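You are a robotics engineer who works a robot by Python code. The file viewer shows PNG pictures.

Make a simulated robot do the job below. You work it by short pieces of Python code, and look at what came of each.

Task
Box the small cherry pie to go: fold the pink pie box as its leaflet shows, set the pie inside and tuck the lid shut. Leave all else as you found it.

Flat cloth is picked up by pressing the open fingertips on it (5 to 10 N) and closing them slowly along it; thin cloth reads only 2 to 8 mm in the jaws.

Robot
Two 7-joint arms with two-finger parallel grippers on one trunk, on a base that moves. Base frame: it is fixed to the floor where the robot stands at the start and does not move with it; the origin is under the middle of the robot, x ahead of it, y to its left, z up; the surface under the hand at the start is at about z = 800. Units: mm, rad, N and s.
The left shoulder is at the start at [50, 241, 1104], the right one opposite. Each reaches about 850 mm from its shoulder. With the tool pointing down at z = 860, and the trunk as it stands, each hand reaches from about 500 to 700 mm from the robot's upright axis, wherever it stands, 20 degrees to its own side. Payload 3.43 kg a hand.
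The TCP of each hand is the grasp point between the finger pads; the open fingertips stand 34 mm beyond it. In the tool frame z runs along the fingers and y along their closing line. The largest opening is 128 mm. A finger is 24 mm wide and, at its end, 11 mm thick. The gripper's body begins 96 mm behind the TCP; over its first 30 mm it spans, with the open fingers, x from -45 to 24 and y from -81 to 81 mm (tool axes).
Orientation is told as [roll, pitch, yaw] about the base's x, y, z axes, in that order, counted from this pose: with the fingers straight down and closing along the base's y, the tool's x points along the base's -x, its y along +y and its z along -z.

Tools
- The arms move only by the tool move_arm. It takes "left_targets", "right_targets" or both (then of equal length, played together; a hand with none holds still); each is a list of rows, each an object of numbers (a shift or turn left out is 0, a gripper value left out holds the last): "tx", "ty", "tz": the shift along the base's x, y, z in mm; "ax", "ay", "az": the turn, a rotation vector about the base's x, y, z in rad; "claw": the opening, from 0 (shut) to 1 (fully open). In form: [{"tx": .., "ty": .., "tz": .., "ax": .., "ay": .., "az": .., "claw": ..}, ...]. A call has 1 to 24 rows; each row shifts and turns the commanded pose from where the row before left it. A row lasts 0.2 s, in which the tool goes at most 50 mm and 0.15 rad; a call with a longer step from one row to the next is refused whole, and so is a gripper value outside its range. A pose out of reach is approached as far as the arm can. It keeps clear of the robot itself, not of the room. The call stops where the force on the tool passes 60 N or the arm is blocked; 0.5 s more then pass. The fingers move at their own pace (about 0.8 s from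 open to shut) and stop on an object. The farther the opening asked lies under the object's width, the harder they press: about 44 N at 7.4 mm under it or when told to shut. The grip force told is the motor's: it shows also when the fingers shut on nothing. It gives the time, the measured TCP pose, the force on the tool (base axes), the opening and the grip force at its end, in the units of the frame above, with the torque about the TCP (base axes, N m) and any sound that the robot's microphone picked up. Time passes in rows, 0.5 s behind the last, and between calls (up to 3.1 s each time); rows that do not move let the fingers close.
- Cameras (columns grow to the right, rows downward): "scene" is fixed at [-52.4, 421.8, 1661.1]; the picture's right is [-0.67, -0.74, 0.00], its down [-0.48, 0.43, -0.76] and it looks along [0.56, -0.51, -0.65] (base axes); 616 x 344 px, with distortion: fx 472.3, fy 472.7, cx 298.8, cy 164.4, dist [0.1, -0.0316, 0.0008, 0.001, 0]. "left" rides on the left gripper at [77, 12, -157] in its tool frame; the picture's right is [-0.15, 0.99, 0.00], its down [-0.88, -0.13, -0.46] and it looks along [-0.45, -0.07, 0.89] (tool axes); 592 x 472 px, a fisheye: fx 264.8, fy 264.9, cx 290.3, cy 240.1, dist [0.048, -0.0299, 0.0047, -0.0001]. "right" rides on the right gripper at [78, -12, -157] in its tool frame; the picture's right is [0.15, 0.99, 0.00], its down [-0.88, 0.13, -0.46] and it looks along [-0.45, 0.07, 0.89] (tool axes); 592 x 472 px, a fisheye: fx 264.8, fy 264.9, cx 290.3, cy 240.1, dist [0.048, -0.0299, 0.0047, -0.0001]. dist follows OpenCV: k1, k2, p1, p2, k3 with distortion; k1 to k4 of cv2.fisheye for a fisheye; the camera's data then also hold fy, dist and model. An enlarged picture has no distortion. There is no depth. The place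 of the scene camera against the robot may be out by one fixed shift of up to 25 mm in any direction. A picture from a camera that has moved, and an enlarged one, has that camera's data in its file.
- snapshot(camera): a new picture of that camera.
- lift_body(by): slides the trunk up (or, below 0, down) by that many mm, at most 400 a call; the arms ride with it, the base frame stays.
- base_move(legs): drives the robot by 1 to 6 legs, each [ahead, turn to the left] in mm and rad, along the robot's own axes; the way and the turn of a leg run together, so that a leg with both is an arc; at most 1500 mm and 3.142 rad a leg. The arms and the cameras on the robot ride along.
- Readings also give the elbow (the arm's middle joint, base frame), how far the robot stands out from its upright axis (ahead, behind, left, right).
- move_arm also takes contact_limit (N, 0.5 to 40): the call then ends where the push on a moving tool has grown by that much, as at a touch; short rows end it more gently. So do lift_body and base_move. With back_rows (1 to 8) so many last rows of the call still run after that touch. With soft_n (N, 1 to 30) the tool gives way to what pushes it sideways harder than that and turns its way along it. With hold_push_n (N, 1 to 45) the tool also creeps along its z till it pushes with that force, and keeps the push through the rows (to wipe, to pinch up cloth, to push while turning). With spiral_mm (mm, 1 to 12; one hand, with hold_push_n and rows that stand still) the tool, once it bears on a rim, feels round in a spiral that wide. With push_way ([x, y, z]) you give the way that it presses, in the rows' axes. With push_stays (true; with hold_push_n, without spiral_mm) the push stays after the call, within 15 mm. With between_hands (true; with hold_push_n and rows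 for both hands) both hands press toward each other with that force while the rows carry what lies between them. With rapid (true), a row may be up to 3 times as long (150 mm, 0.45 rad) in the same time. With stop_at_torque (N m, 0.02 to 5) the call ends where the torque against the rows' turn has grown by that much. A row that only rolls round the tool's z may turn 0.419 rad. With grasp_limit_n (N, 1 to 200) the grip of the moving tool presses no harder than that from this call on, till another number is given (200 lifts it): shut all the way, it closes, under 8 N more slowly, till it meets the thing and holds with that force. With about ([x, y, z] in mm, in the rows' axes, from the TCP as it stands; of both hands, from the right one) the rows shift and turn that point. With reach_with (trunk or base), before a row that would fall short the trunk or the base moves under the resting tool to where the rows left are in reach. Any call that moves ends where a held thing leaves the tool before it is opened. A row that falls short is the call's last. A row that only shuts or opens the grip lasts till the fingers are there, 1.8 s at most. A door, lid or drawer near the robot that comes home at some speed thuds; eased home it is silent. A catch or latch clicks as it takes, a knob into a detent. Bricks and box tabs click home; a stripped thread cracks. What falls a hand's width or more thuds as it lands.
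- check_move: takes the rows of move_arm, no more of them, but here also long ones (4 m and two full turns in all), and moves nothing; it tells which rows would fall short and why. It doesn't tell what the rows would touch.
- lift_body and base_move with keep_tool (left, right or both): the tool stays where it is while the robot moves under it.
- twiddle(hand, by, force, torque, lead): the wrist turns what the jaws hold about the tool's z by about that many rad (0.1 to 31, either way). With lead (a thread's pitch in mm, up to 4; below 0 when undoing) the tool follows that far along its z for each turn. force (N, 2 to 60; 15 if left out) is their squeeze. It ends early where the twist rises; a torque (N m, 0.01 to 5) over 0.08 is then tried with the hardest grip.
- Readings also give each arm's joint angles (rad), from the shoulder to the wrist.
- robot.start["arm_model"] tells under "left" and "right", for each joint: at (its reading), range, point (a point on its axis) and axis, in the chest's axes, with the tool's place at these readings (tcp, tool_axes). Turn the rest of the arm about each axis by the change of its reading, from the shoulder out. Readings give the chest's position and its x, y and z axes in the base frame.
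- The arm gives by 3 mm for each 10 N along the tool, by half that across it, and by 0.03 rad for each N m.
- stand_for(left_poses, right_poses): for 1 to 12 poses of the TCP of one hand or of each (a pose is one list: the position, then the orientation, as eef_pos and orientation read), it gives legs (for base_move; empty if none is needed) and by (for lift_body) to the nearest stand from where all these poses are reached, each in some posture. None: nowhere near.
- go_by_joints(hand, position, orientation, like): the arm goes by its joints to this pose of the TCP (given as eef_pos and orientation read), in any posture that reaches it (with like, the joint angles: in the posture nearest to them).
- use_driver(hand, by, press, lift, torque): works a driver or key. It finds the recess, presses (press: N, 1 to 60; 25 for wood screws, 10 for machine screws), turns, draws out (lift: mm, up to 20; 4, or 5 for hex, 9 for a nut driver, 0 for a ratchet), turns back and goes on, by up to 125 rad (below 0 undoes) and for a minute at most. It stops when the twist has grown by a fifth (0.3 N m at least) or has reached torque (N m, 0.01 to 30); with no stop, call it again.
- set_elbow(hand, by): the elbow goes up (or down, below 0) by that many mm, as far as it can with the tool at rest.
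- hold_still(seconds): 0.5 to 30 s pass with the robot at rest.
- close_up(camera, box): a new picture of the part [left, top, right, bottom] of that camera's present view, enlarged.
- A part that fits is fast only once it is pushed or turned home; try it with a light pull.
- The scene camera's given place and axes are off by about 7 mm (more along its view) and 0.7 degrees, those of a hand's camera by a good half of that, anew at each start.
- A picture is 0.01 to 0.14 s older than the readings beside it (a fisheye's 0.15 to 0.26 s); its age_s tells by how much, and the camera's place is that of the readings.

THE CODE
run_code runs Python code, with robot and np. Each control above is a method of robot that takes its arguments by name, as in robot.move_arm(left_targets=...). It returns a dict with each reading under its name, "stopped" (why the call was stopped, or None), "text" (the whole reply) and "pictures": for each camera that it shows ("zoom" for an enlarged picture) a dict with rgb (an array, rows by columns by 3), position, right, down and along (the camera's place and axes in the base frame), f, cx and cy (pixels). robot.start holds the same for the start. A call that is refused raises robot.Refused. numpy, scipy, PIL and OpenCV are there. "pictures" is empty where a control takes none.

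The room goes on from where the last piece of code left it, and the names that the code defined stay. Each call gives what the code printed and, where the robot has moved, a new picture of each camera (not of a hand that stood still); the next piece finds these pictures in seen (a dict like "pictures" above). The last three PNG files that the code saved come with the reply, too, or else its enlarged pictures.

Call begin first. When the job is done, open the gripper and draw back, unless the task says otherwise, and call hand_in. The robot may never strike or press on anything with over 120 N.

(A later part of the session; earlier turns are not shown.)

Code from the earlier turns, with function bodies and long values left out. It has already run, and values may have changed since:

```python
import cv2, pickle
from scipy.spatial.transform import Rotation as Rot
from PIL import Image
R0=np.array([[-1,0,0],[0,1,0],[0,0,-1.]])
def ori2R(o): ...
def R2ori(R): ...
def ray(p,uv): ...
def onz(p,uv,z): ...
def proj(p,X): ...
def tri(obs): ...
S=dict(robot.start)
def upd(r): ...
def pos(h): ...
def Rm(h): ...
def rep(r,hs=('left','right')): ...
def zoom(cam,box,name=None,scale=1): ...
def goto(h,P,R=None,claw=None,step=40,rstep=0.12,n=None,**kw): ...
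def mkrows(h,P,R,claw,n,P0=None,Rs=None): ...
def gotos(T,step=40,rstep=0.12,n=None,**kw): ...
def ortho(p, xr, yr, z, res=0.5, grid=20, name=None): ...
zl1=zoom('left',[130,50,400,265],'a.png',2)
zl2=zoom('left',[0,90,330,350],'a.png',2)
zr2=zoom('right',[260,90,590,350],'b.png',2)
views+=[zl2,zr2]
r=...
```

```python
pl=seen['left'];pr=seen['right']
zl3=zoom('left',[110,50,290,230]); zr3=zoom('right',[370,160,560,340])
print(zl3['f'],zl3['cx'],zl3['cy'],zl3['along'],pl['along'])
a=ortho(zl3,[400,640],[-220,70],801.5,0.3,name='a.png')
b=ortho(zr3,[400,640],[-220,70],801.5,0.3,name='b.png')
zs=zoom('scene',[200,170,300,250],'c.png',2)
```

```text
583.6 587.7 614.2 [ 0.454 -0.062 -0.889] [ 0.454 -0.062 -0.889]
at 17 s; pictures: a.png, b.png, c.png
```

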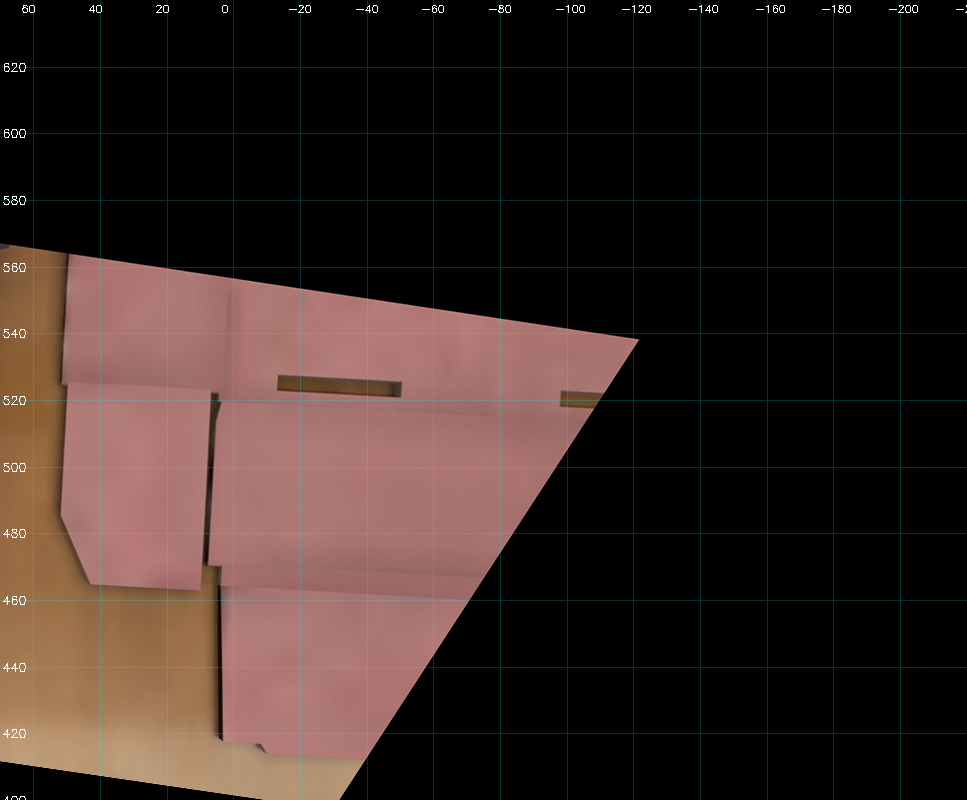

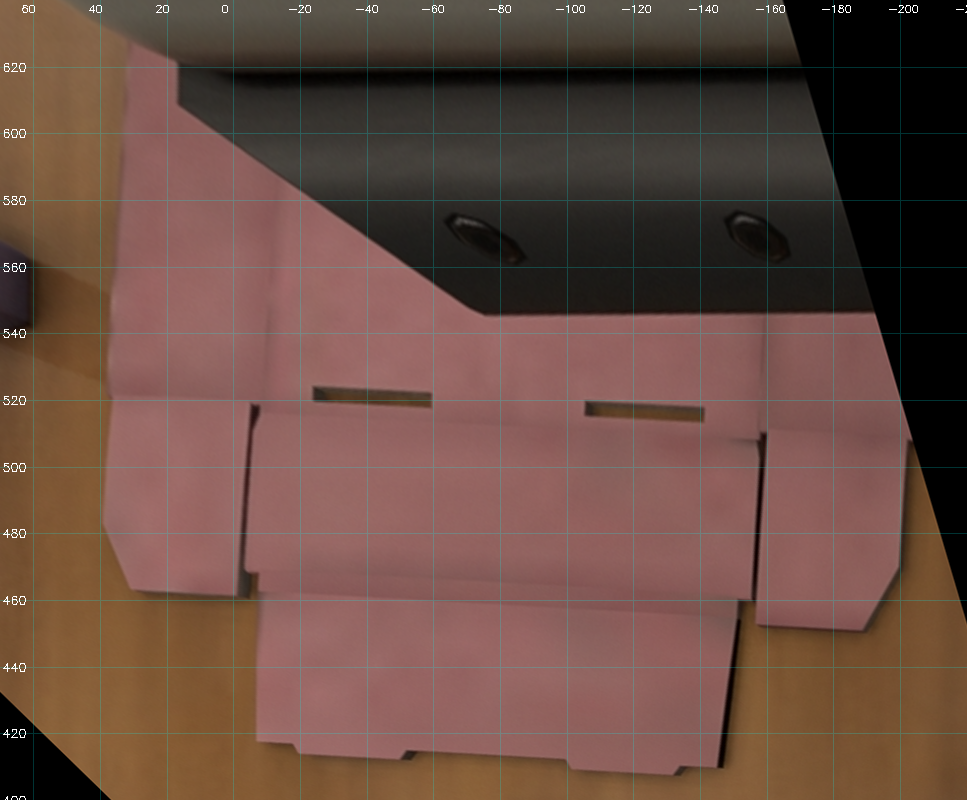

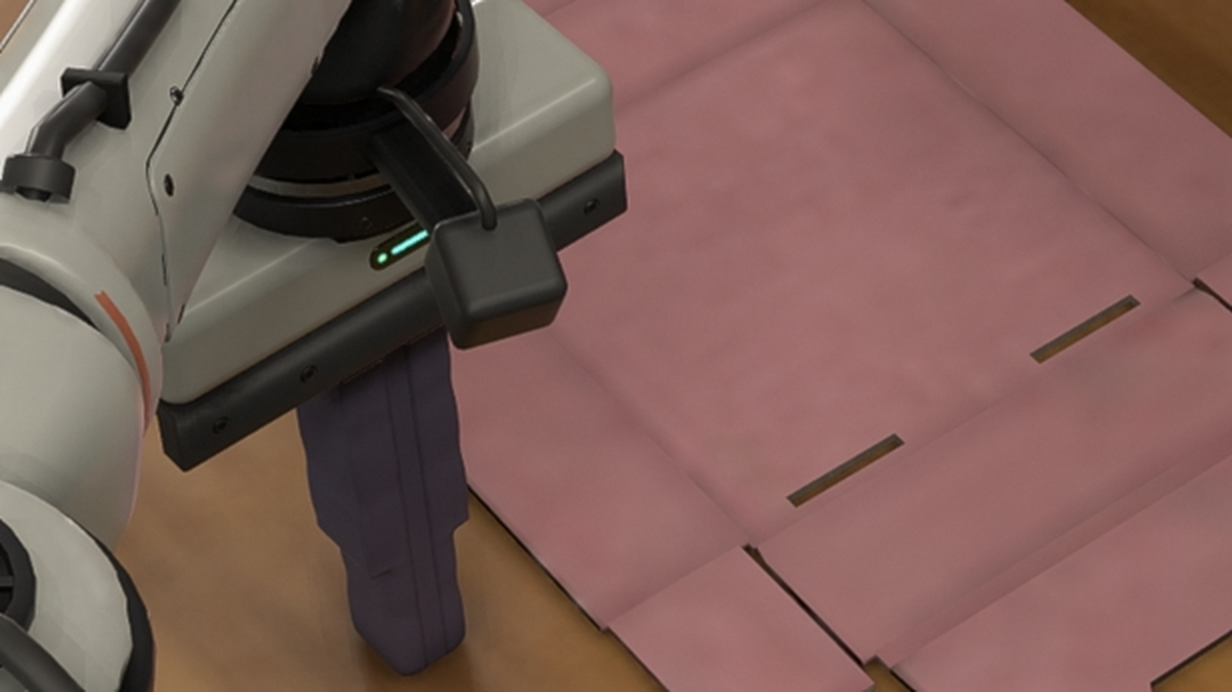

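```python
def snap(cam):
    r=robot.snapshot(camera=cam); p=dict(r['pictures'][cam]); p['cam']=cam
    if cam!='scene': p['tcp']=pos(cam); p['R']=Rm(cam)
    return p
calv=[]
calv.append(snap('left')); calv.append(snap('right')); calv.append(snap('scene'))
r=gotos({'left':([560,85,950],None,None),'right':([468,-281,950],None,None)})
r=gotos({'right':([430,-400,1000],None,None)})
for P,o in [([600,-60,930],[0,0,0]),([600,-80,960],[0,0,-0.9]),([570,-30,920],[0,0,-1.6]),([620,-80,930],[0,-0.4,0]),([560,-20,900],[-0.5,0,0]),([540,-20,950],[0,0,0.6])]:
    r=goto('left',P,ori2R(o)); upd(robot.hold_still(seconds=0.5)); rep(r,['left']); calv.append(snap('left'))
r=goto('left',[450,250,1000],ori2R([0,0,0]))
for P,o in [([600,-120,930],[0,0,0]),([600,-80,960],[0,0,0.9]),([570,-110,920],[0,0,1.6]),([620,-80,930],[0,-0.4,0]),([560,-130,900],[0.5,0,0]),([540,-130,950],[0,0,-0.6])]:
    r=goto('right',P,ori2R(o)); upd(robot.hold_still(seconds=0.5)); rep(r,['right']); calv.append(snap('right'))
r=goto('right',[450,-330,1000],ori2R([0,0,0]))
calv.append(snap('scene'))
ims=[ortho(p,[390,760],[-230,70],801.5,1.0,grid=0) for p in calv]
Image.fromarray(np.vstack([np.hstack(ims[i:i+4]) for i in range(0,16,4)])).save('a.png')
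```

```text
t 20.1 stopped: None
  left [591.2 -27.8 933.7] [ 0.004 -0.002 -0.001] F [-0.3, -0.4, -0.2] T [0.02, 0.02, 0.0] w 0.0 g 34.2
   > left hand out of reach, approached as far as the arm can: row 4 (row 4: the arm would meet the robot's body; short by 32.0 mm and 0.0 rad)
   > left joints allow a turn about the tool's z of: [3.665, 0.0]
t 20.8 stopped: None
  left [591.5 -27.8 933.9] [ 0.004 -0.003 -0.001] F [-0.2, 0.1, -0.5] T [-0.02, 0.0, 0.0] w 0.0 g 34.6
   > left hand out of reach, approached as far as the arm can: row 1 (row 1: the arm would meet the robot's body; short by 8.0 mm and 0.105 rad)
   > left joints allow a turn about the tool's z of: [3.665, 0.0]
t 24.5 stopped: None
  left [571.7 -31.5 921.1] [-0.005  0.004 -1.604] F [0.3, -0.2, -0.2] T [-0.01, 0.04, 0.03] w 0.0 g 34.1
   > left joints allow a turn about the tool's z of: [2.094, -3.84]
t 28.4 stopped: None
  left [618.  -81.  929.7] [-0.003 -0.403  0.   ] F [-0.7, 0.2, 0.4] T [0.0, -0.01, 0.03] w 0.0 g 33.9
   > left joints allow a turn about the tool's z of: [4.014, -1.92]
t 30.8 stopped: None
  left [560.1 -19.4 900.6] [-0.496  0.002  0.007] F [-0.6, -0.5, 0.0] T [0.01, 0.0, 0.01] w 0.0 g 34.5
   > left joints allow a turn about the tool's z of: [3.84, -2.269]
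t 33.2 stopped: None
  left [540.7 -19.5 950.3] [0.001 0.002 0.601] F [0.5, -0.5, -1.0] T [0.01, -0.01, 0.03] w 0.0 g 33.9
   > left joints allow a turn about the tool's z of: [4.538, -1.571]
t 37.5 stopped: None
  right [ 542.4 -216.7  953.2] [-0.004 -0.005 -0.001] F [0.3, -0.3, -0.7] T [0.0, -0.02, -0.01] w 0.0 g 31.1
   > right hand out of reach, approached as far as the arm can: row 7 (row 7: joint 1, 2 at its end (1 is at the shoulder); short by 39.0 mm and 0.0 rad)
   > right joints allow a turn about the tool's z of: [2.269, -3.665]
t 38.4 stopped: None
  right [ 541.6 -215.   953.4] [ 0.004 -0.011  0.017] F [0.3, -0.1, -0.7] T [0.01, 0.01, 0.02] w 0.0 g 31.6
   > right hand out of reach, approached as far as the arm can: row 1 (row 1: joint 1, 2 at its end (1 is at the shoulder); short by 18.0 mm and 0.105 rad)
   > right joints allow a turn about the tool's z of: [2.269, -3.665]
t 39.4 stopped: None
  right [ 541.5 -212.   953.2] [ 0.002 -0.011  0.072] F [-0.4, 0.5, 0.1] T [0.01, 0.01, 0.04] w 0.0 g 31.5
   > right hand out of reach, approached as far as the arm can: row 1 (row 1: joint 1, 2 at its end (1 is at the shoulder); short by 6.0 mm and 0.052 rad)
   > right joints allow a turn about the tool's z of: [2.269, -3.665]
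t 40.4 stopped: None
  right [ 542.  -208.9  951.2] [ 0.009 -0.029  0.069] F [-0.5, -0.2, 0.8] T [0.03, 0.01, 0.04] w 0.0 g 31.2
   > right hand out of reach, approached as far as the arm can: row 1 (row 1: joint 1, 2 at its end (1 is at the shoulder); short by 35.0 mm and 0.087 rad)
   > right joints allow a turn about the tool's z of: [2.269, -3.665]
t 41.8 stopped: None
  right [ 548.8 -179.1  931.6] [ 0.209 -0.023  0.045] F [-0.2, -0.3, -1.0] T [0.01, 0.03, -0.01] w 0.0 g 31.7
   > right hand out of reach, approached as far as the arm can: row 3 (row 3: joint 1, 2 at its end (1 is at the shoulder); short by 21.0 mm and 0.105 rad)
   > right joints allow a turn about the tool's z of: [2.269, -3.491]
t 43.0 stopped: None
  right [ 546.5 -176.3  933.4] [ 0.189 -0.02  -0.019] F [-0.1, -0.5, 0.1] T [-0.02, 0.04, -0.01] w 0.0 g 32.3
   > right hand out of reach, approached as far as the arm can: row 1 (row 1: joint 1, 2 at its end (1 is at the shoulder); short by 5.0 mm and 0.052 rad)
   > right joints allow a turn about the tool's z of: [2.269, -3.665]
at 45 s; pictures: scene, right, left, a.png
```

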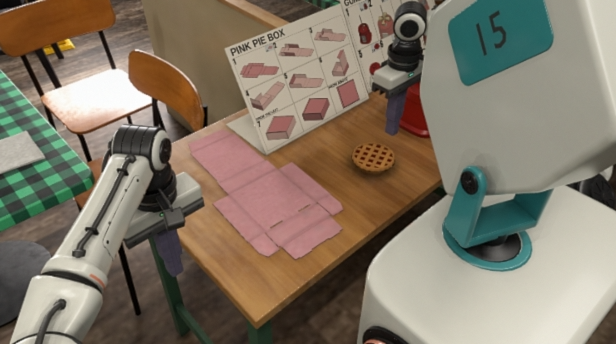

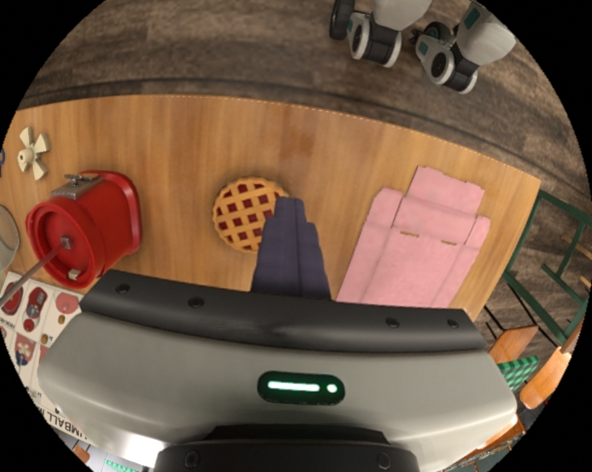

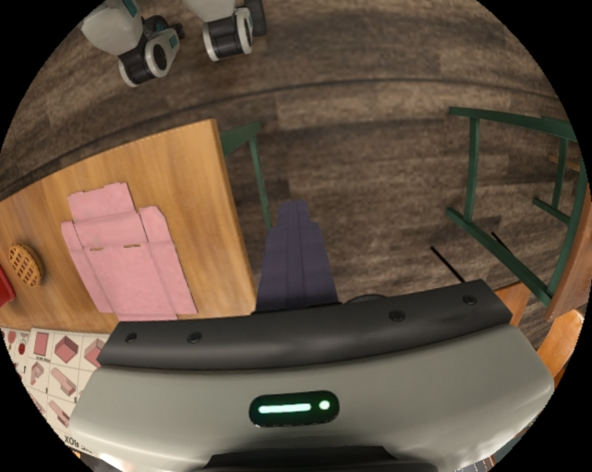

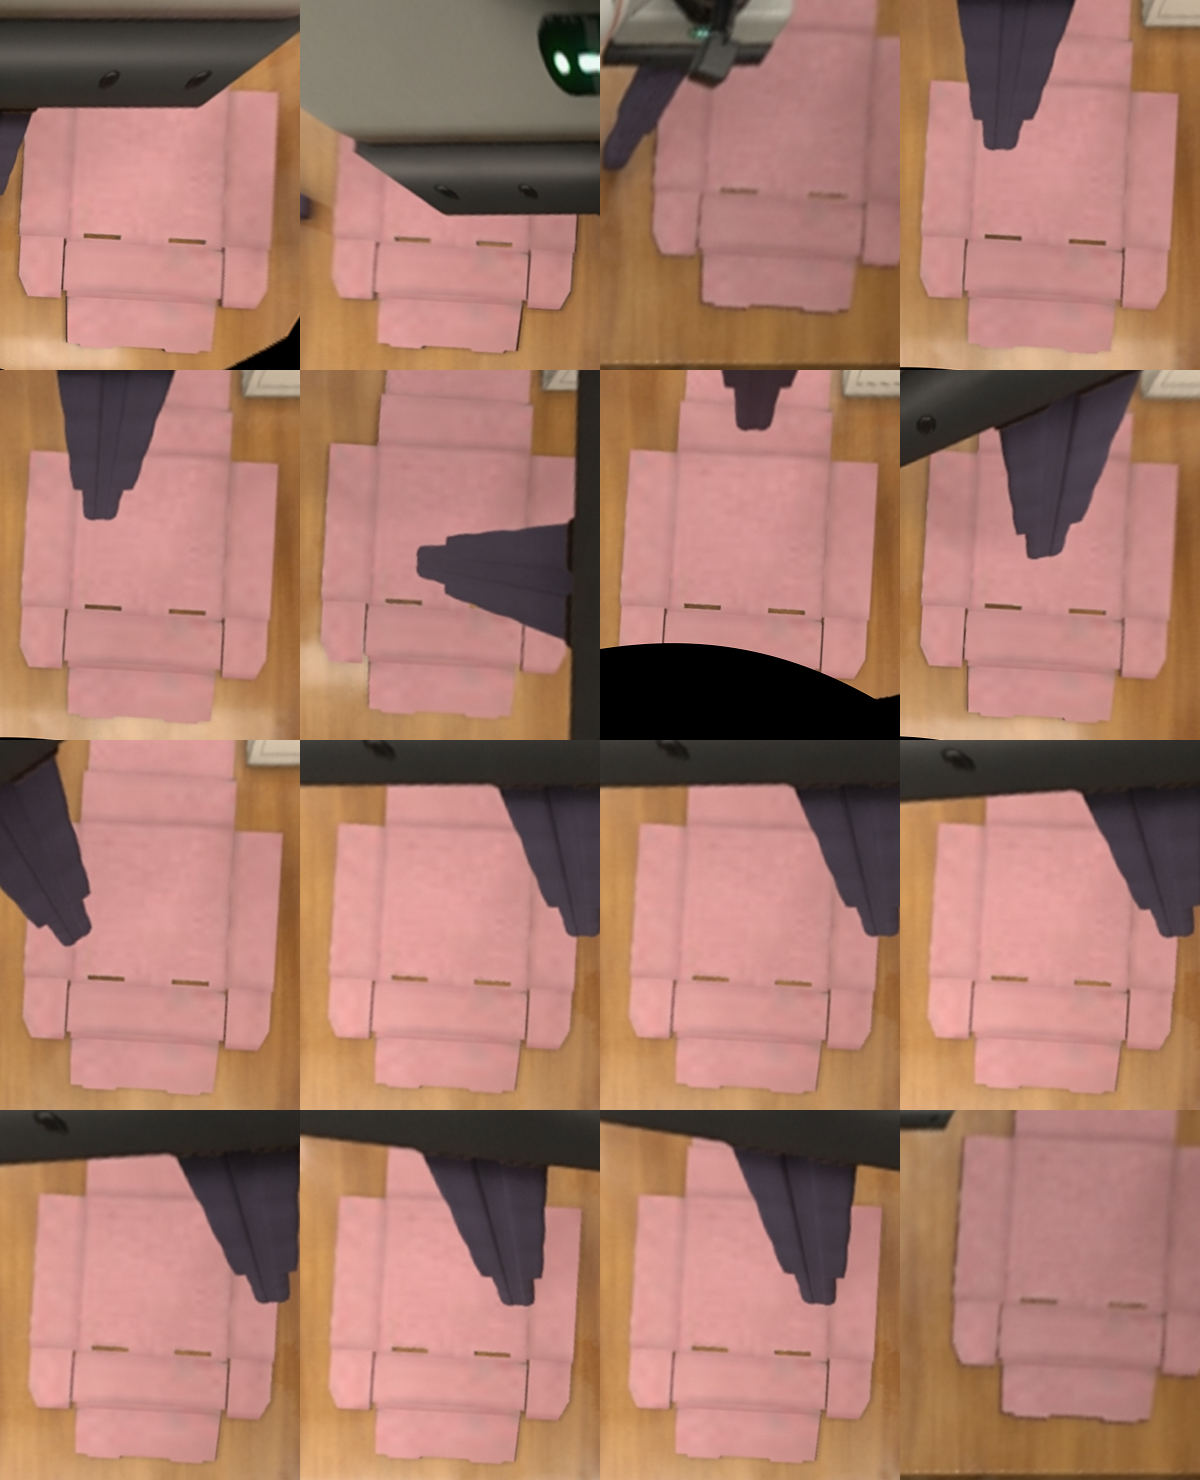

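```python
from scipy.optimize import least_squares
AM=robot.start['arm_model']
def fk(h,q,full=False):
    m=AM[h]; T=np.eye(4); pts=[]
    for i in range(7):
        a=np.array(m['axis'][i]);a=a/np.linalg.norm(a);p=np.array(m['point'][i])
        pts.append(T[:3,:3]@p+T[:3,3])
        th=q[i]-m['at'][i]; K=np.array([[0,-a[2],a[1]],[a[2],0,-a[0]],[-a[1],a[0],0]])
        R=np.eye(3)+np.sin(th)*K+(1-np.cos(th))*K@K
        Ti=np.eye(4);Ti[:3,:3]=R;Ti[:3,3]=p-R@p; T=T@Ti
    C=np.array(S['chest axes']).T; c=np.array(S['chest position'])
    P=C@(T[:3,:3]@np.array(m['tcp'])+T[:3,3])+c
    R=C@T[:3,:3]@np.array(m['tool_axes']).T
    if full: return P,R,np.array([C@x+c for x in pts])
    return P,R
def ik(h,P,R,q0,w=0.0):
    lo,hi=np.array(AM[h]['range']).T
    q0=np.clip(q0,lo+0.021,hi-0.021)
    def f(q):
        p,r=fk(h,q); return np.r_[(p-P),200*Rot.from_matrix(r@R.T).as_rotvec(),w*(q-q0)]
    s=least_squares(f,q0,bounds=(lo+0.02,hi-0.02),max_nfev=60)
    return s.x,np.linalg.norm(s.fun[:6])
def iks(h,P,R,n=30,seed=0):
    rng=np.random.default_rng(seed);lo,hi=np.array(AM[h]['range']).T;out=[]
    for i in range(n):
        q,e=ik(h,np.array(P,float),R,lo+(hi-lo)*rng.random(7))
        if e<1: out.append((min((q-lo).min(),(hi-q).min()),q,fk(h,q,True)[2][3]))
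    return sorted(out,key=lambda x:-x[0])
for h in('left','right'):
    print(h,S[h+'_joint angles'],fk(h,S[h+'_joint angles'])[0],pos(h))
for h,P in(('right',[600,-120,860]),('left',[600,-40,860])):
    for m,q,e in iks(h,P,R0,24): print(h,round(m,2),q,e)
print(S['robot x, y, heading'],S['chest position'],S['trunk travel left (down, up)'],S['stands out'])
print(robot.check_move(right_targets=[{'tx':150,'ty':210,'tz':-140}])['text'])
```

```text
left [2.002, 0.873, -1.721, 1.752, 1.871, -1.7, 0.88] [452.194 250.092 999.148] [451.4 249.1 998.1]
right [-0.822, 2.169, 0.991, 1.707, 1.976, -1.587, 0.62] [ 451.262 -328.459 1000.531] [ 449.1 -327.8 1001.1]
right 0.46 [ 1.565  0.244 -1.588  0.94   1.577 -1.552  0.696] [ 357.019 -296.872 1101.641]
right 0.44 [ 1.551  0.244 -1.557  0.94  -1.592  1.566 -2.446] [ 356.965 -296.907 1097.95 ]
right 0.44 [ 1.55   0.244 -1.555  0.94  -1.594  1.567 -2.446] [ 356.96  -296.903 1097.653]
right 0.37 [ 1.48   0.238 -1.402  0.94  -1.729  1.637 -2.452] [ 356.346 -295.285 1079.462]
right 0.28 [ 1.862  0.131 -2.29   0.94   2.237 -1.246  0.588] [ 351.438 -266.662 1180.038]
right 0.26 [ 1.369  0.205 -1.15   0.94   1.183 -1.749  0.658] [ 354.034 -286.65  1050.341]
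right 0.24 [ 1.351  0.197 -1.106  0.94   1.141 -1.768  0.649] [ 353.464 -284.388 1045.471]
right 0.15 [ 1.269  0.145 -0.899  0.94   0.937 -1.854  0.598] [ 350.122 -270.668 1023.768]
right 0.02 [ 1.106 -0.381  0.29   0.936 -0.471 -1.987  0.008] [ 319.06  -131.395  990.848]
[-2.6, 1.0, 0.002] [1.4, -0.2, 1103.7] [-275.0, 126.0] [499.0, 280.0, 532.0, 559.0]
right hand would fall short: row 1 (row 1: joint 1, 2 at its end (1 is at the shoulder); short by 130.0 mm and 0.0 rad; another posture of the arm reaches the last pose; with reach_with the robot looks for a place from which the rows are in reach)
at 45 s; pictures: scene
```

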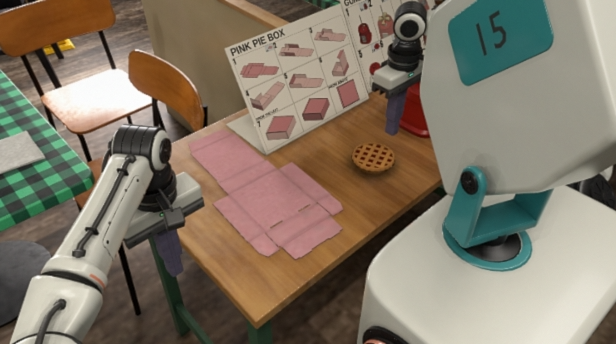

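```python
q0=np.array(S['right_joint angles'])
Pt=np.array([380,-330,1060.])
qt,e=ik('right',Pt,R0,np.array([2.0,0.8,-1.7,1.75,1.8,-1.7,0.8]));print(qt,e)
qa,e=ik('right',Pt,R0,q0);print(qa,e)
for s in np.linspace(0,1,9):
    P,R,pts=fk('right',qa+(qt-qa)*s,True);print(P,R[:,2],pts[3])
r=goto('left',[450,200,1000],ori2R([0,0,-2.3]));rep(r,['left'])
p=snap('left')
Image.fromarray(p['rgb']).resize((1184,944),Image.LANCZOS).save('a.png')
```

```text
[ 2.384  1.13  -1.919  1.885  2.014 -1.842  0.756] 4.3250690435810205e-13
[-0.502  2.078  0.893  1.885  2.096 -1.72   0.691] 1.52157222111825e-13
[ 380. -330. 1060.] [ 0.  0. -1.] [ 141.496 -504.699 1241.68 ]
[ 358.69  -389.139 1066.042] [ 0.04   0.042 -0.998] [  86.371 -524.265 1227.164]
[ 339.937 -419.979 1053.896] [ 0.067  0.141 -0.988] [  51.886 -539.055 1192.448]
[ 334.528 -421.584 1033.222] [ 0.077  0.258 -0.963] [  44.087 -548.253 1151.233]
[ 342.631 -400.167 1016.739] [ 0.06   0.349 -0.935] [  61.376 -551.494 1118.272]
[ 356.862 -367.284 1011.83 ] [ 0.019  0.378 -0.926] [  95.009 -548.916 1105.372]
[ 369.644 -336.843 1018.648] [-0.019  0.325 -0.946] [ 131.604 -541.114 1118.246]
[ 377.703 -321.605 1034.681] [-0.027  0.191 -0.981] [ 156.818 -529.001 1155.165]
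[ 380. -330. 1060.] [ 0.  0. -1.] [ 159.017 -513.608 1207.627]
t 49.3 stopped: None
  left [ 448.8  200.2 1001. ] [-0.001  0.005 -2.299] F [-0.4, -0.1, -0.4] T [0.02, -0.03, -0.04] w 0.0 g 34.1
   > left joints allow a turn about the tool's z of: [1.745, -4.363]
at 49 s; pictures: scene, left, a.png
```

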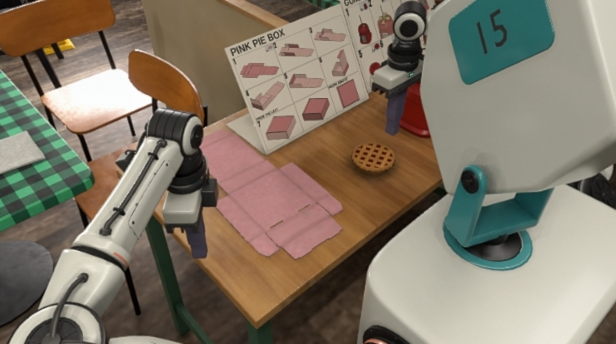

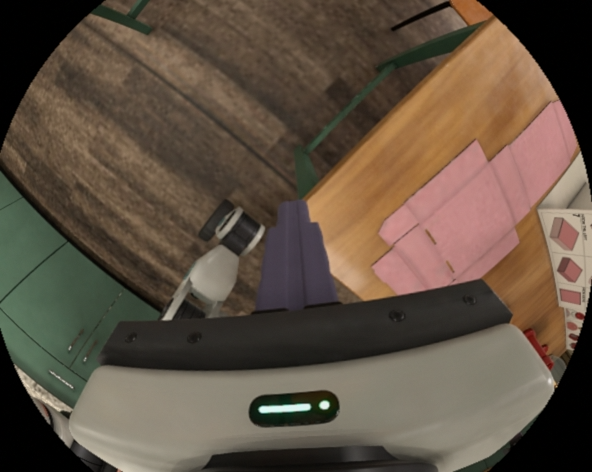

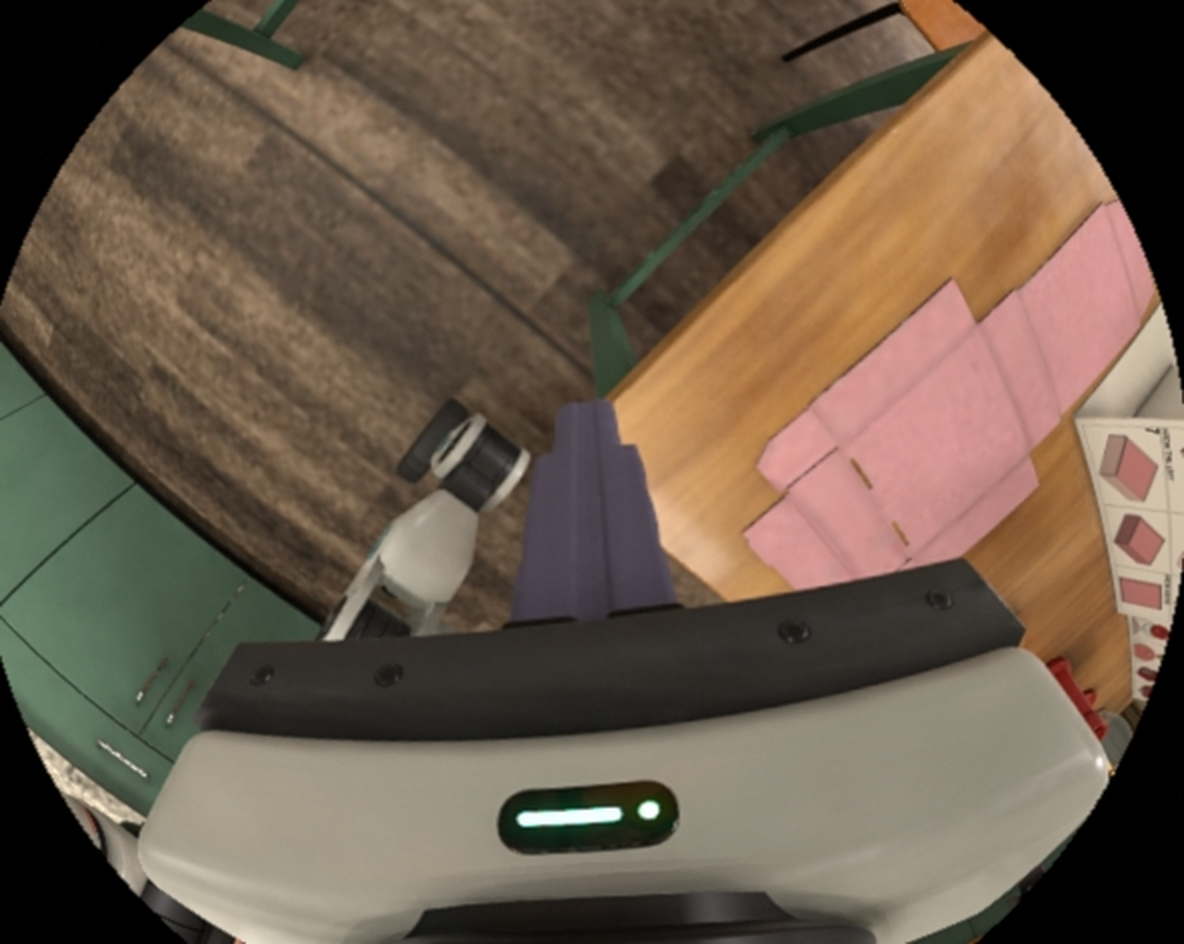

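```python
calv.append(p)
r=goto('right',Pt,R0);rep(r,['right'])
r=upd(robot.go_by_joints(hand='right',position=Pt.tolist(),orientation=[0,0,0],like=qt.tolist()));rep(r,['right']);print(S['right_joint angles'])
r=goto('left',[430,200,1000],ori2R([0,0,0]))
r=goto('left',[420,200,980],ori2R([0,0.55,0]));rep(r,['left'])
pb=snap('left')
Image.fromarray(pb['rgb']).resize((1184,944),Image.LANCZOS).save('a.png')
```

```text
t 50.3 stopped: None
  right [ 380.8 -329.9 1060.1] [ 0.003 -0.005 -0.001] F [-0.8, -0.4, 0.0] T [-0.02, -0.01, -0.01] w 0.0 g 32.1
   > right joints allow a turn about the tool's z of: [2.618, -3.84]
t 56.5 stopped: None
  right [ 379.6 -330.8 1060.7] [-0.001  0.002 -0.003] F [-0.8, 0.6, -0.5] T [0.02, -0.01, 0.01] w 0.0 g 31.4
[2.37, 1.129, -1.908, 1.881, 2.007, -1.845, 0.757]
t 62.3 stopped: None
  left [418.1 200.6 979.2] [-0.006  0.555 -0.006] F [0.5, 0.3, -0.5] T [0.02, 0.01, -0.03] w 0.0 g 34.0
   > left joints allow a turn about the tool's z of: [3.84, -2.443]
at 62 s; pictures: scene, right, left, a.png
```

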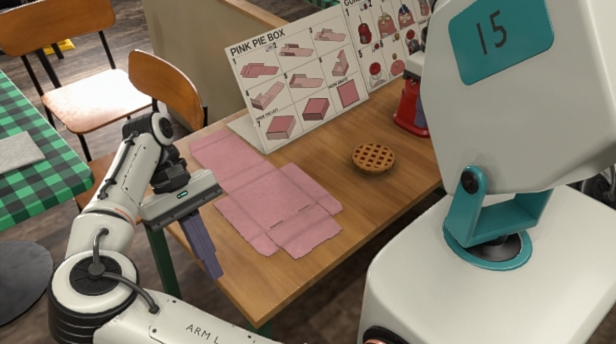

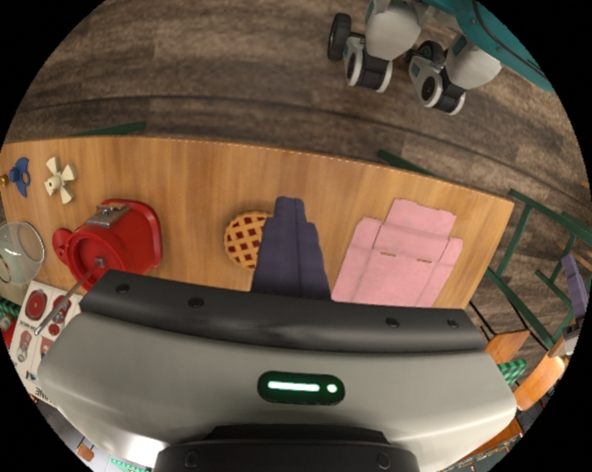

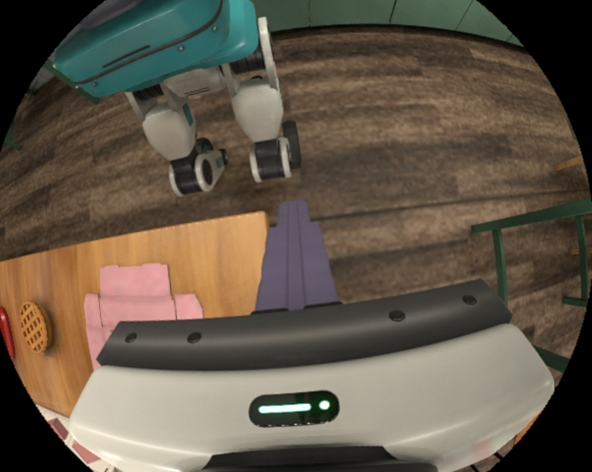

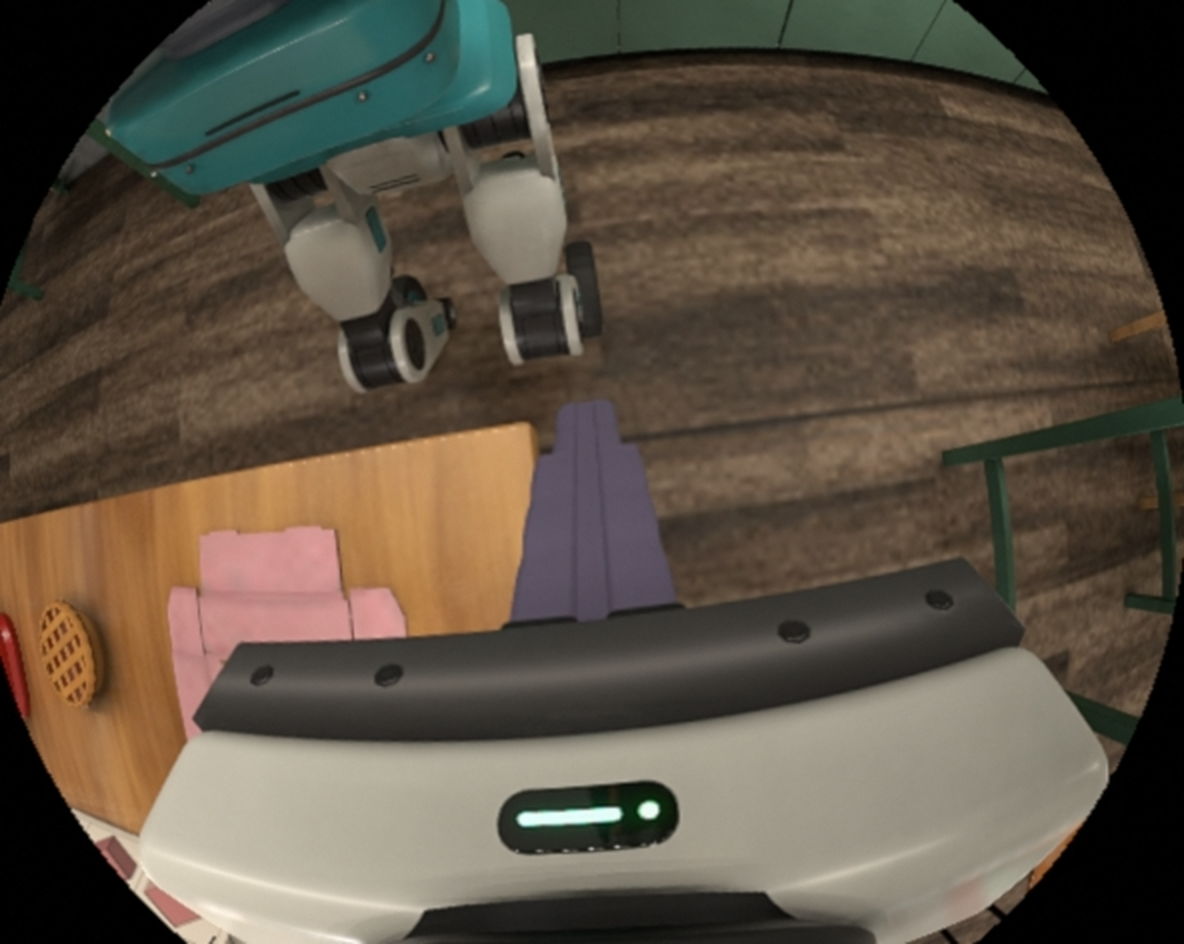

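```python
def sym(p,a,b):
    f=lambda v:np.r_[proj(p,[v[0],v[1],v[2]])[0]-a,proj(p,[v[0],-v[1],v[2]])[0]-b]
    s=least_squares(f,[100,50,800]);return s.x,s.fun
print(sym(pb,[181,48.5],[95,84.5]));print(sym(pb,[215,28.5],[77,87.5]));print('knee',sym(pb,[272,178],[190,193]))
print('table corner',onz(pb,[266,212],800),onz(pb,[0,262],800))
pr=snap('right');calv.append(pr)
print(onz(pr,[[514,203],[300,150],[30,139]],800))
print('legs',onz(pr,[[380,152],[143,124]],0))
ortho(pr,[250,800],[-900,200],800,1.0,grid=50,name='a.png')
```

```text
(array([130.455,  78.38 , 903.196]), array([-0.051, -0.154,  0.088,  0.167]))
(array([110.135, 128.632, 903.663]), array([ 0.172,  0.646, -0.424, -0.718]))
knee (array([183.559, 130.632, 414.598]), array([ 0.019,  0.122, -0.026, -0.129]))
table corner [[361.674 158.959 800.   ]] [[ 359.493 -578.665  800.   ]]
[[ 357.197  140.507  800.   ]
 [ 355.308 -318.452  800.   ]
 [ 354.063 -900.417  800.   ]]
legs [[  397.503    92.842     0.   ]
 [  398.636 -1050.189     0.   ]]
at 62 s; pictures: a.png
```

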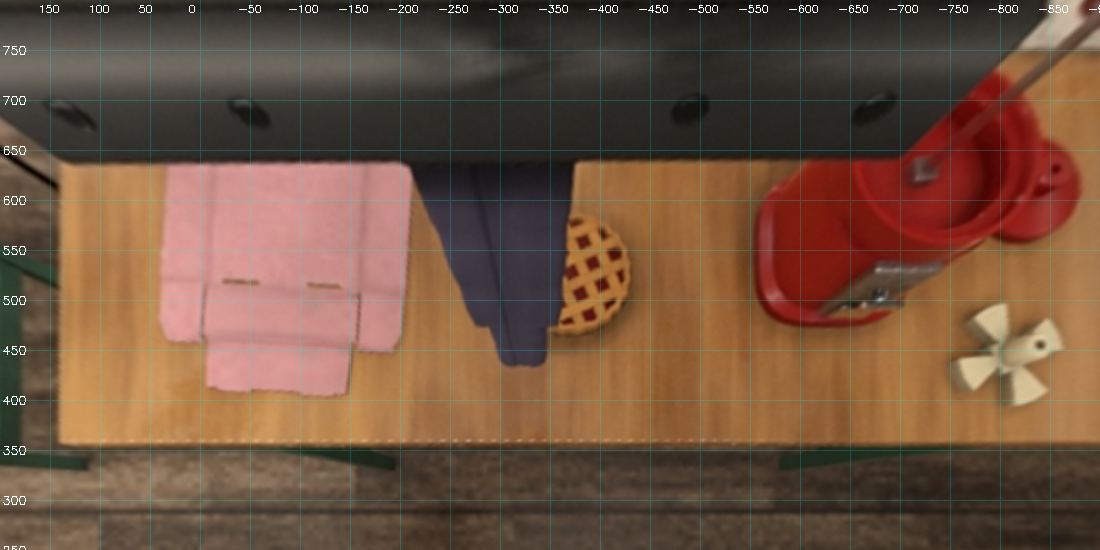

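```python
r=gotos({'left':([420,190,1020],R0,None),'right':([420,-190,1020],R0,None)});rep(r)
r=upd(robot.base_move(legs=[[0,-0.5],[143,0],[0,0.45]]));rep(r)
print(S['robot x, y, heading'],S['chest position'],S['chest axes'])
```

```text
t 64.4 stopped: None
  left [ 422.1  190.4 1020.8] [0.005 0.004 0.004] F [-0.5, 0.3, -0.6] T [-0.04, 0.0, 0.01] w 0.0 g 33.6
  right [ 419.  -188.  1019.4] [ 0.001 -0.002  0.   ] F [0.1, -0.5, 0.4] T [-0.01, -0.01, -0.02] w 0.0 g 31.8
   > left joints allow a turn about the tool's z of: [4.014, -2.269]
   > right joints allow a turn about the tool's z of: [2.269, -4.014]
t 68.8 stopped: None
  left [ 554.6  101.2 1020.8] [ 0.     0.002 -0.046] F [0.8, -0.3, 0.2] T [-0.02, 0.01, 0.01] w 0.0 g 34.5
  right [ 536.5 -277.9 1020.4] [ 0.    -0.002 -0.048] F [0.5, -0.5, 0.4] T [0.01, 0.0, 0.01] w 0.0 g 31.7
[123.3, -64.2, -0.052] [127.2, -67.3, 1104.4] [[0.9989, -0.0476, 0.0], [0.0476, 0.9989, -0.0002], [0.0, 0.0002, 1.0]]
at 69 s; pictures: scene, right, left
```

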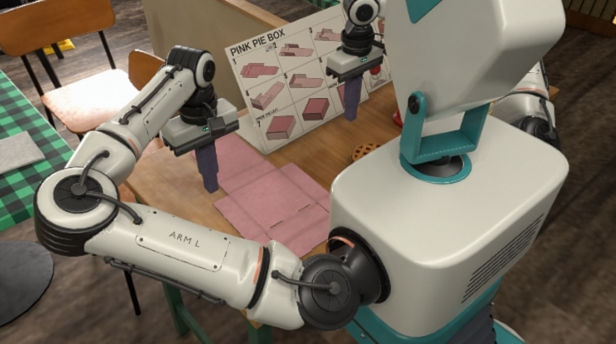

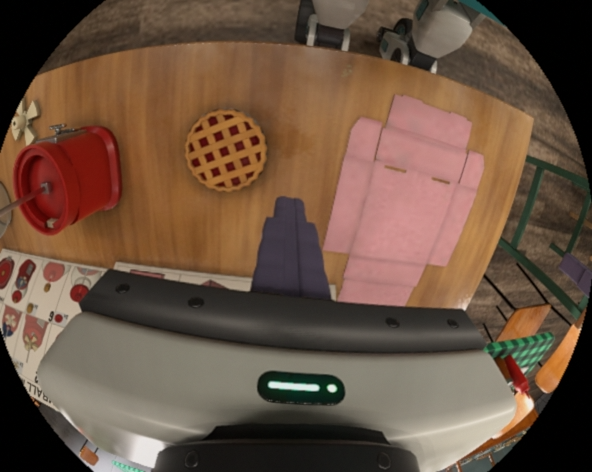

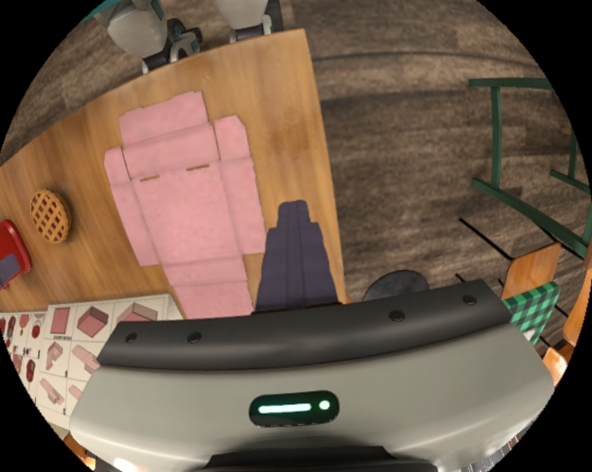

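```python
calv+= [snap('left'),snap('right')]
r=goto('left',[500,230,1020])
for P,o in [([600,-120,930],[0,0,0]),([600,-90,960],[0,0,0.9]),([570,-110,920],[0,0,1.6]),([620,-80,930],[0,-0.4,0]),([560,-130,900],[0.5,0,0]),([540,-130,950],[0,0,-0.6]),([590,-60,880],[0,0,1.57])]:
    r=goto('right',P,ori2R(o)); upd(robot.hold_still(seconds=0.5)); rep(r,['right']); calv.append(snap('right'))
r=goto('right',[500,-330,1020],ori2R([0,0,0]))
for P,o in [([600,-70,960],[0,0,-0.9]),([590,-100,880],[0,0,-1.57]),([590,-60,880],[0,0,0])]:
    r=goto('left',P,ori2R(o)); upd(robot.hold_still(seconds=0.5)); rep(r,['left']); calv.append(snap('left'))
r=goto('left',[560,100,960],ori2R([0,0,0]))
ims=[ortho(p,[390,760],[-230,70],801.5,1.0,grid=0) for p in calv[-12:]]
Image.fromarray(np.vstack([np.hstack(ims[i:i+4]) for i in range(0,12,4)])).save('a.png')
```

```text
t 71.4 stopped: None
  right [ 598.6 -120.8  928.1] [0.    0.003 0.005] F [-1.2, -0.1, -0.3] T [0.03, 0.0, -0.02] w 0.0 g 31.4
   > right joints allow a turn about the tool's z of: [2.269, -4.014]
t 74.2 stopped: None
  right [600.9 -88.1 959.9] [-0.003 -0.001  0.9  ] F [0.2, -0.4, -0.4] T [0.0, 0.02, 0.03] w 0.0 g 31.3
   > right joints allow a turn about the tool's z of: [3.142, -3.142]
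t 76.4 stopped: None
  right [ 569.7 -108.8  920.6] [-0.006  0.004  1.603] F [0.2, 0.7, 0.4] T [-0.02, 0.01, 0.01] w 0.0 g 31.3
   > right joints allow a turn about the tool's z of: [3.84, -2.618]
t 80.1 stopped: None
  right [619.2 -80.4 930.6] [ 0.003 -0.404 -0.005] F [-0.9, 0.5, 1.1] T [0.03, -0.05, -0.01] w 0.0 g 31.6
   > right joints allow a turn about the tool's z of: [1.571, -4.363]
t 82.2 stopped: None
  right [ 560.  -130.5  899.8] [0.504 0.002 0.   ] F [0.0, -0.4, -0.7] T [0.0, 0.02, -0.01] w 0.0 g 32.0
   > right joints allow a turn about the tool's z of: [2.618, -4.014]
t 84.4 stopped: None
  right [ 539.4 -128.   950.5] [-0.005 -0.005 -0.598] F [-0.1, -0.7, 0.2] T [-0.01, 0.0, 0.02] w 0.0 g 31.6
   > right joints allow a turn about the tool's z of: [1.745, -4.887]
t 89.2 stopped: None
  right [591.2 -59.8 880.7] [0.006 0.004 1.569] F [0.1, -0.1, -0.1] T [-0.01, 0.0, 0.0] w 0.0 g 31.4
   > right joints allow a turn about the tool's z of: [3.665, -2.618]
t 95.2 stopped: None
  left [601.6 -70.2 959.2] [-0.005  0.003 -0.904] F [0.4, 0.2, -0.4] T [-0.03, -0.01, -0.03] w 0.0 g 34.2
   > left joints allow a turn about the tool's z of: [3.316, -3.142]
t 97.3 stopped: None
  left [588.6 -99.  881.9] [ 0.003  0.    -1.575] F [-0.2, 0.1, 0.6] T [-0.03, -0.02, 0.01] w 0.0 g 34.0
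   > left joints allow a turn about the tool's z of: [2.618, -3.316]
t 100.9 stopped: None
  left [591.2 -61.3 879.6] [ 0.001 -0.002  0.005] F [0.2, -0.8, 1.0] T [0.01, 0.02, 0.05] w 0.0 g 33.9
   > left joints allow a turn about the tool's z of: [4.189, -1.745]
at 103 s; pictures: scene, right, left, a.png
```

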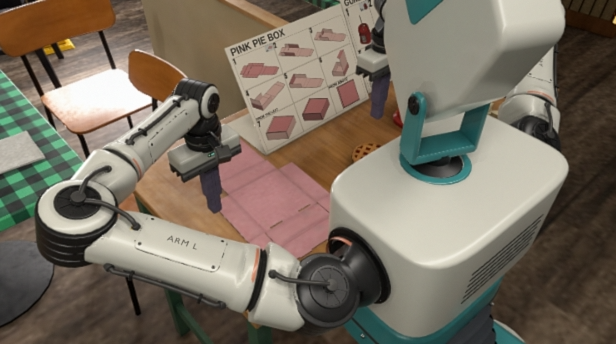

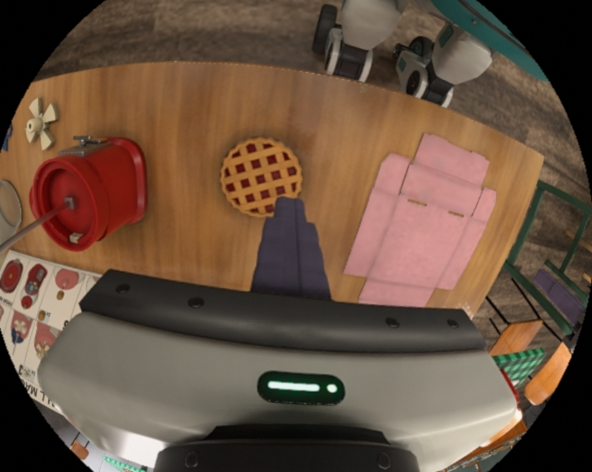

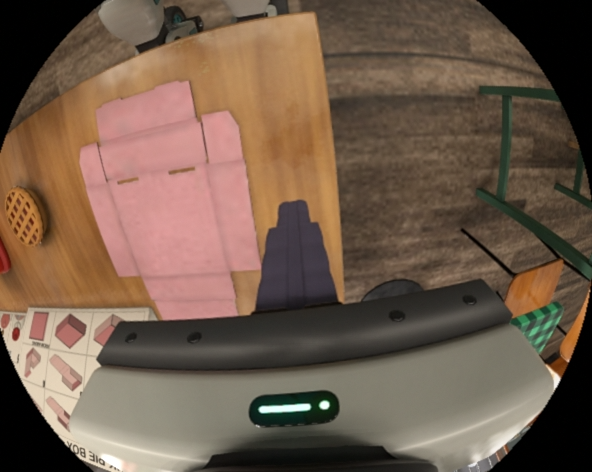

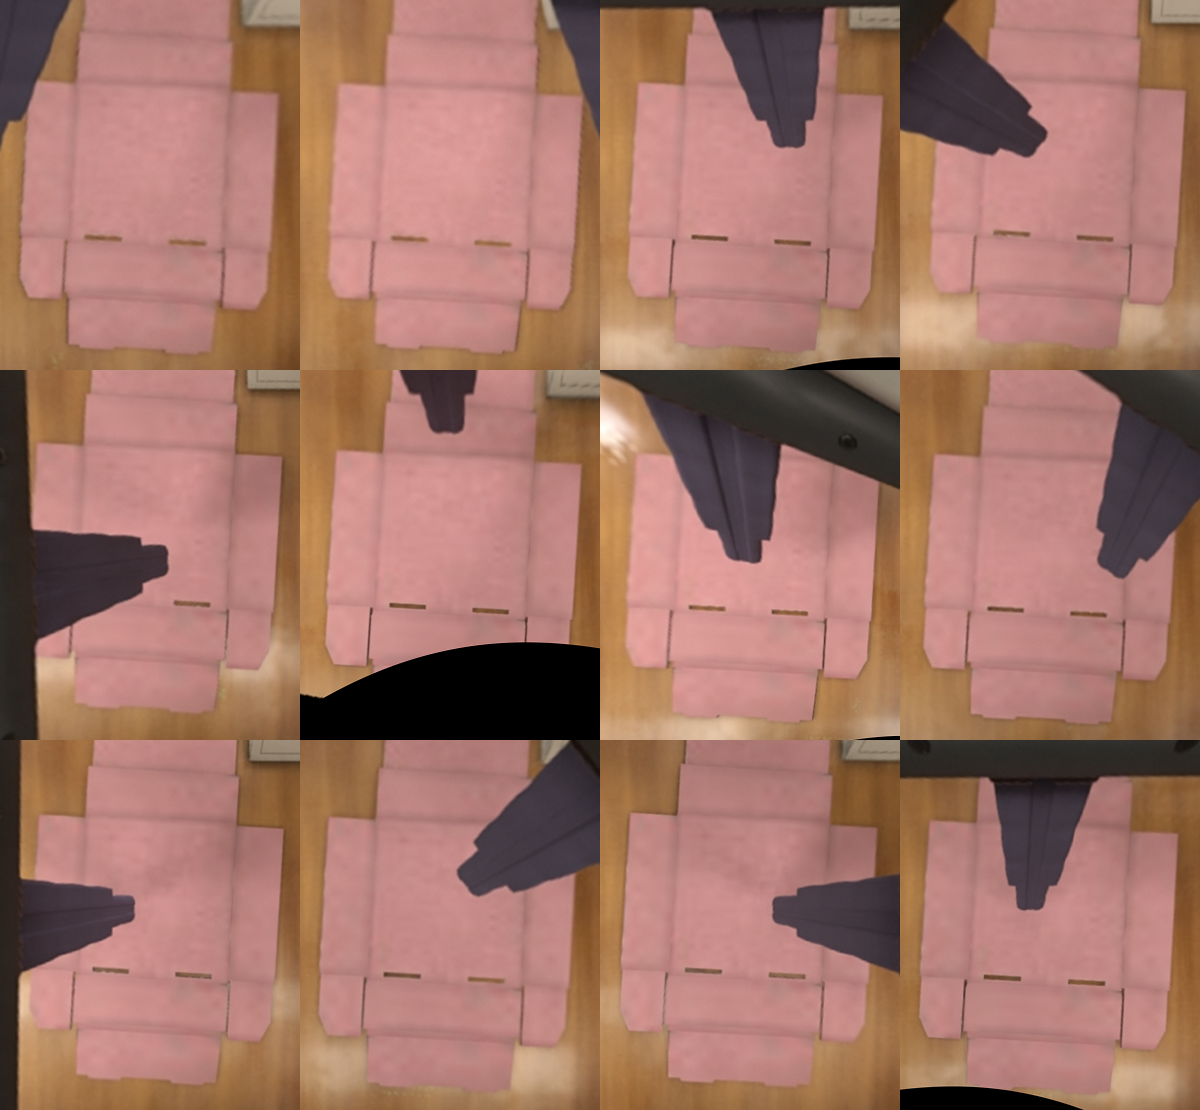

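```python
def chan(im):
    im=im.astype(np.float32); return (im[...,2]-0.7*im[...,1])/(im[...,0]+10)
feat=np.array([(524,-33),(519,-118),(682,38),(668,-208),(680,-8),(671,-162),(467,42),(455,-187),(418,0),(410,-142),(731,-13),(722,-161),(466,3),(457,-150)],float)
ref=calv[-1]; ref2=[p for p in calv if p['cam']=='left' and abs(p['tcp'][0]-618)<3][0]; ref3=calv[-3]
ZF=801.5; obs=[]
tm=[]
for j,f in enumerate(feat):
    rf=ref3 if j in(6,7,8,9,12,13,0,1,2,4,10) else ref2
    hw=24 if j<2 else 14
    tm.append((hw,chan(ortho(rf,[f[0]-14,f[0]+14],[f[1]-hw,f[1]+hw],ZF,0.25,grid=0))))
for i,p in enumerate(calv):
    for j,f in enumerate(feat):
        c=f+(np.array([44,-33]) if p['cam']=='scene' else 0); hw,t=tm[j]; m=16
        im=chan(ortho(p,[c[0]-14-m,c[0]+14+m],[c[1]-hw-m,c[1]+hw+m],ZF,0.25,grid=0))
        res=cv2.matchTemplate(im,t,cv2.TM_CCOEFF_NORMED); _,mx,_,loc=cv2.minMaxLoc(res)
        if mx>0.86 and 0<loc[0]<res.shape[1]-1 and 0<loc[1]<res.shape[0]-1:
            X=np.array([c[0]+m-loc[1]*0.25,c[1]+m-loc[0]*0.25,ZF]); obs.append((i,j,proj(p,X)[0]))
print(len(obs),[sum(o[0]==i for o in obs) for i in range(len(calv))])
def corr(p,c,cam=None):
    q=dict(p); M=np.array([p['right'],p['down'],p['along']])
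    q['position']=np.array(p['position'])+c[:3]@M
    M2=Rot.from_rotvec(c[3:6]).as_matrix().T@M
    q['right'],q['down'],q['along']=M2; return q
ci={'left':0,'right':1,'scene':2}
def resid(v):
    C=v[:18].reshape(3,6); F=v[18:].reshape(-1,2); out=[]
    cp=[corr(p,C[ci[p['cam']]]) for p in calv]
    for i in range(len(calv)):
        o=[x for x in obs if x[0]==i]
        if not o: continue
        X=np.array([np.r_[F[x[1]],ZF] for x in o]); out.append((proj(cp[i],X)-np.array([x[2] for x in o])).ravel())
    pri=np.r_[C[:2,:3].ravel()/4,C[:2,3:].ravel()/0.008,C[2,:3]/20,C[2,3:]/0.012]*0.4
    return np.r_[np.concatenate(out),pri]
s=least_squares(resid,np.r_[np.zeros(18),feat.ravel()],loss='soft_l1',f_scale=0.5,x_scale=np.r_[[1,1,1,.003,.003,.003]*3,np.ones(feat.size)])
CAL={k:s.x[:18].reshape(3,6)[v] for k,v in ci.items()};print(CAL)
e=s.fun[:-18];print(np.median(abs(e)),np.percentile(abs(e),90));print(s.x[18:].reshape(-1,2)-feat)
```

```text
334 [9, 8, 11, 12, 12, 11, 11, 10, 12, 10, 10, 10, 10, 12, 12, 14, 11, 8, 13, 13, 13, 12, 12, 10, 7, 10, 13, 11, 14, 13]
{'left': array([-3.949,  1.055,  0.636, -0.007,  0.007, -0.001]), 'right': array([ 1.212,  2.714, -1.833, -0.008,  0.002, -0.   ]), 'scene': array([ 3.467, 16.526,  5.157, -0.021, -0.002, -0.005])}
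0.338577295568399 1.4583367637076745
[[ 0.929 -3.684]
 [ 1.107 -3.195]
 [ 0.696 -3.591]
 [ 3.541 -2.674]
 [ 0.812 -3.44 ]
 [ 3.481 -2.735]
 [ 1.062 -3.848]
 [ 2.254 -3.682]
 [ 1.443 -5.257]
 [ 1.644 -1.793]
 [ 1.549 -3.484]
 [ 4.545 -2.618]
 [ 0.687 -3.825]
 [ 0.651 -3.2  ]]
at 103 s; pictures: none, as the robot has not moved
```

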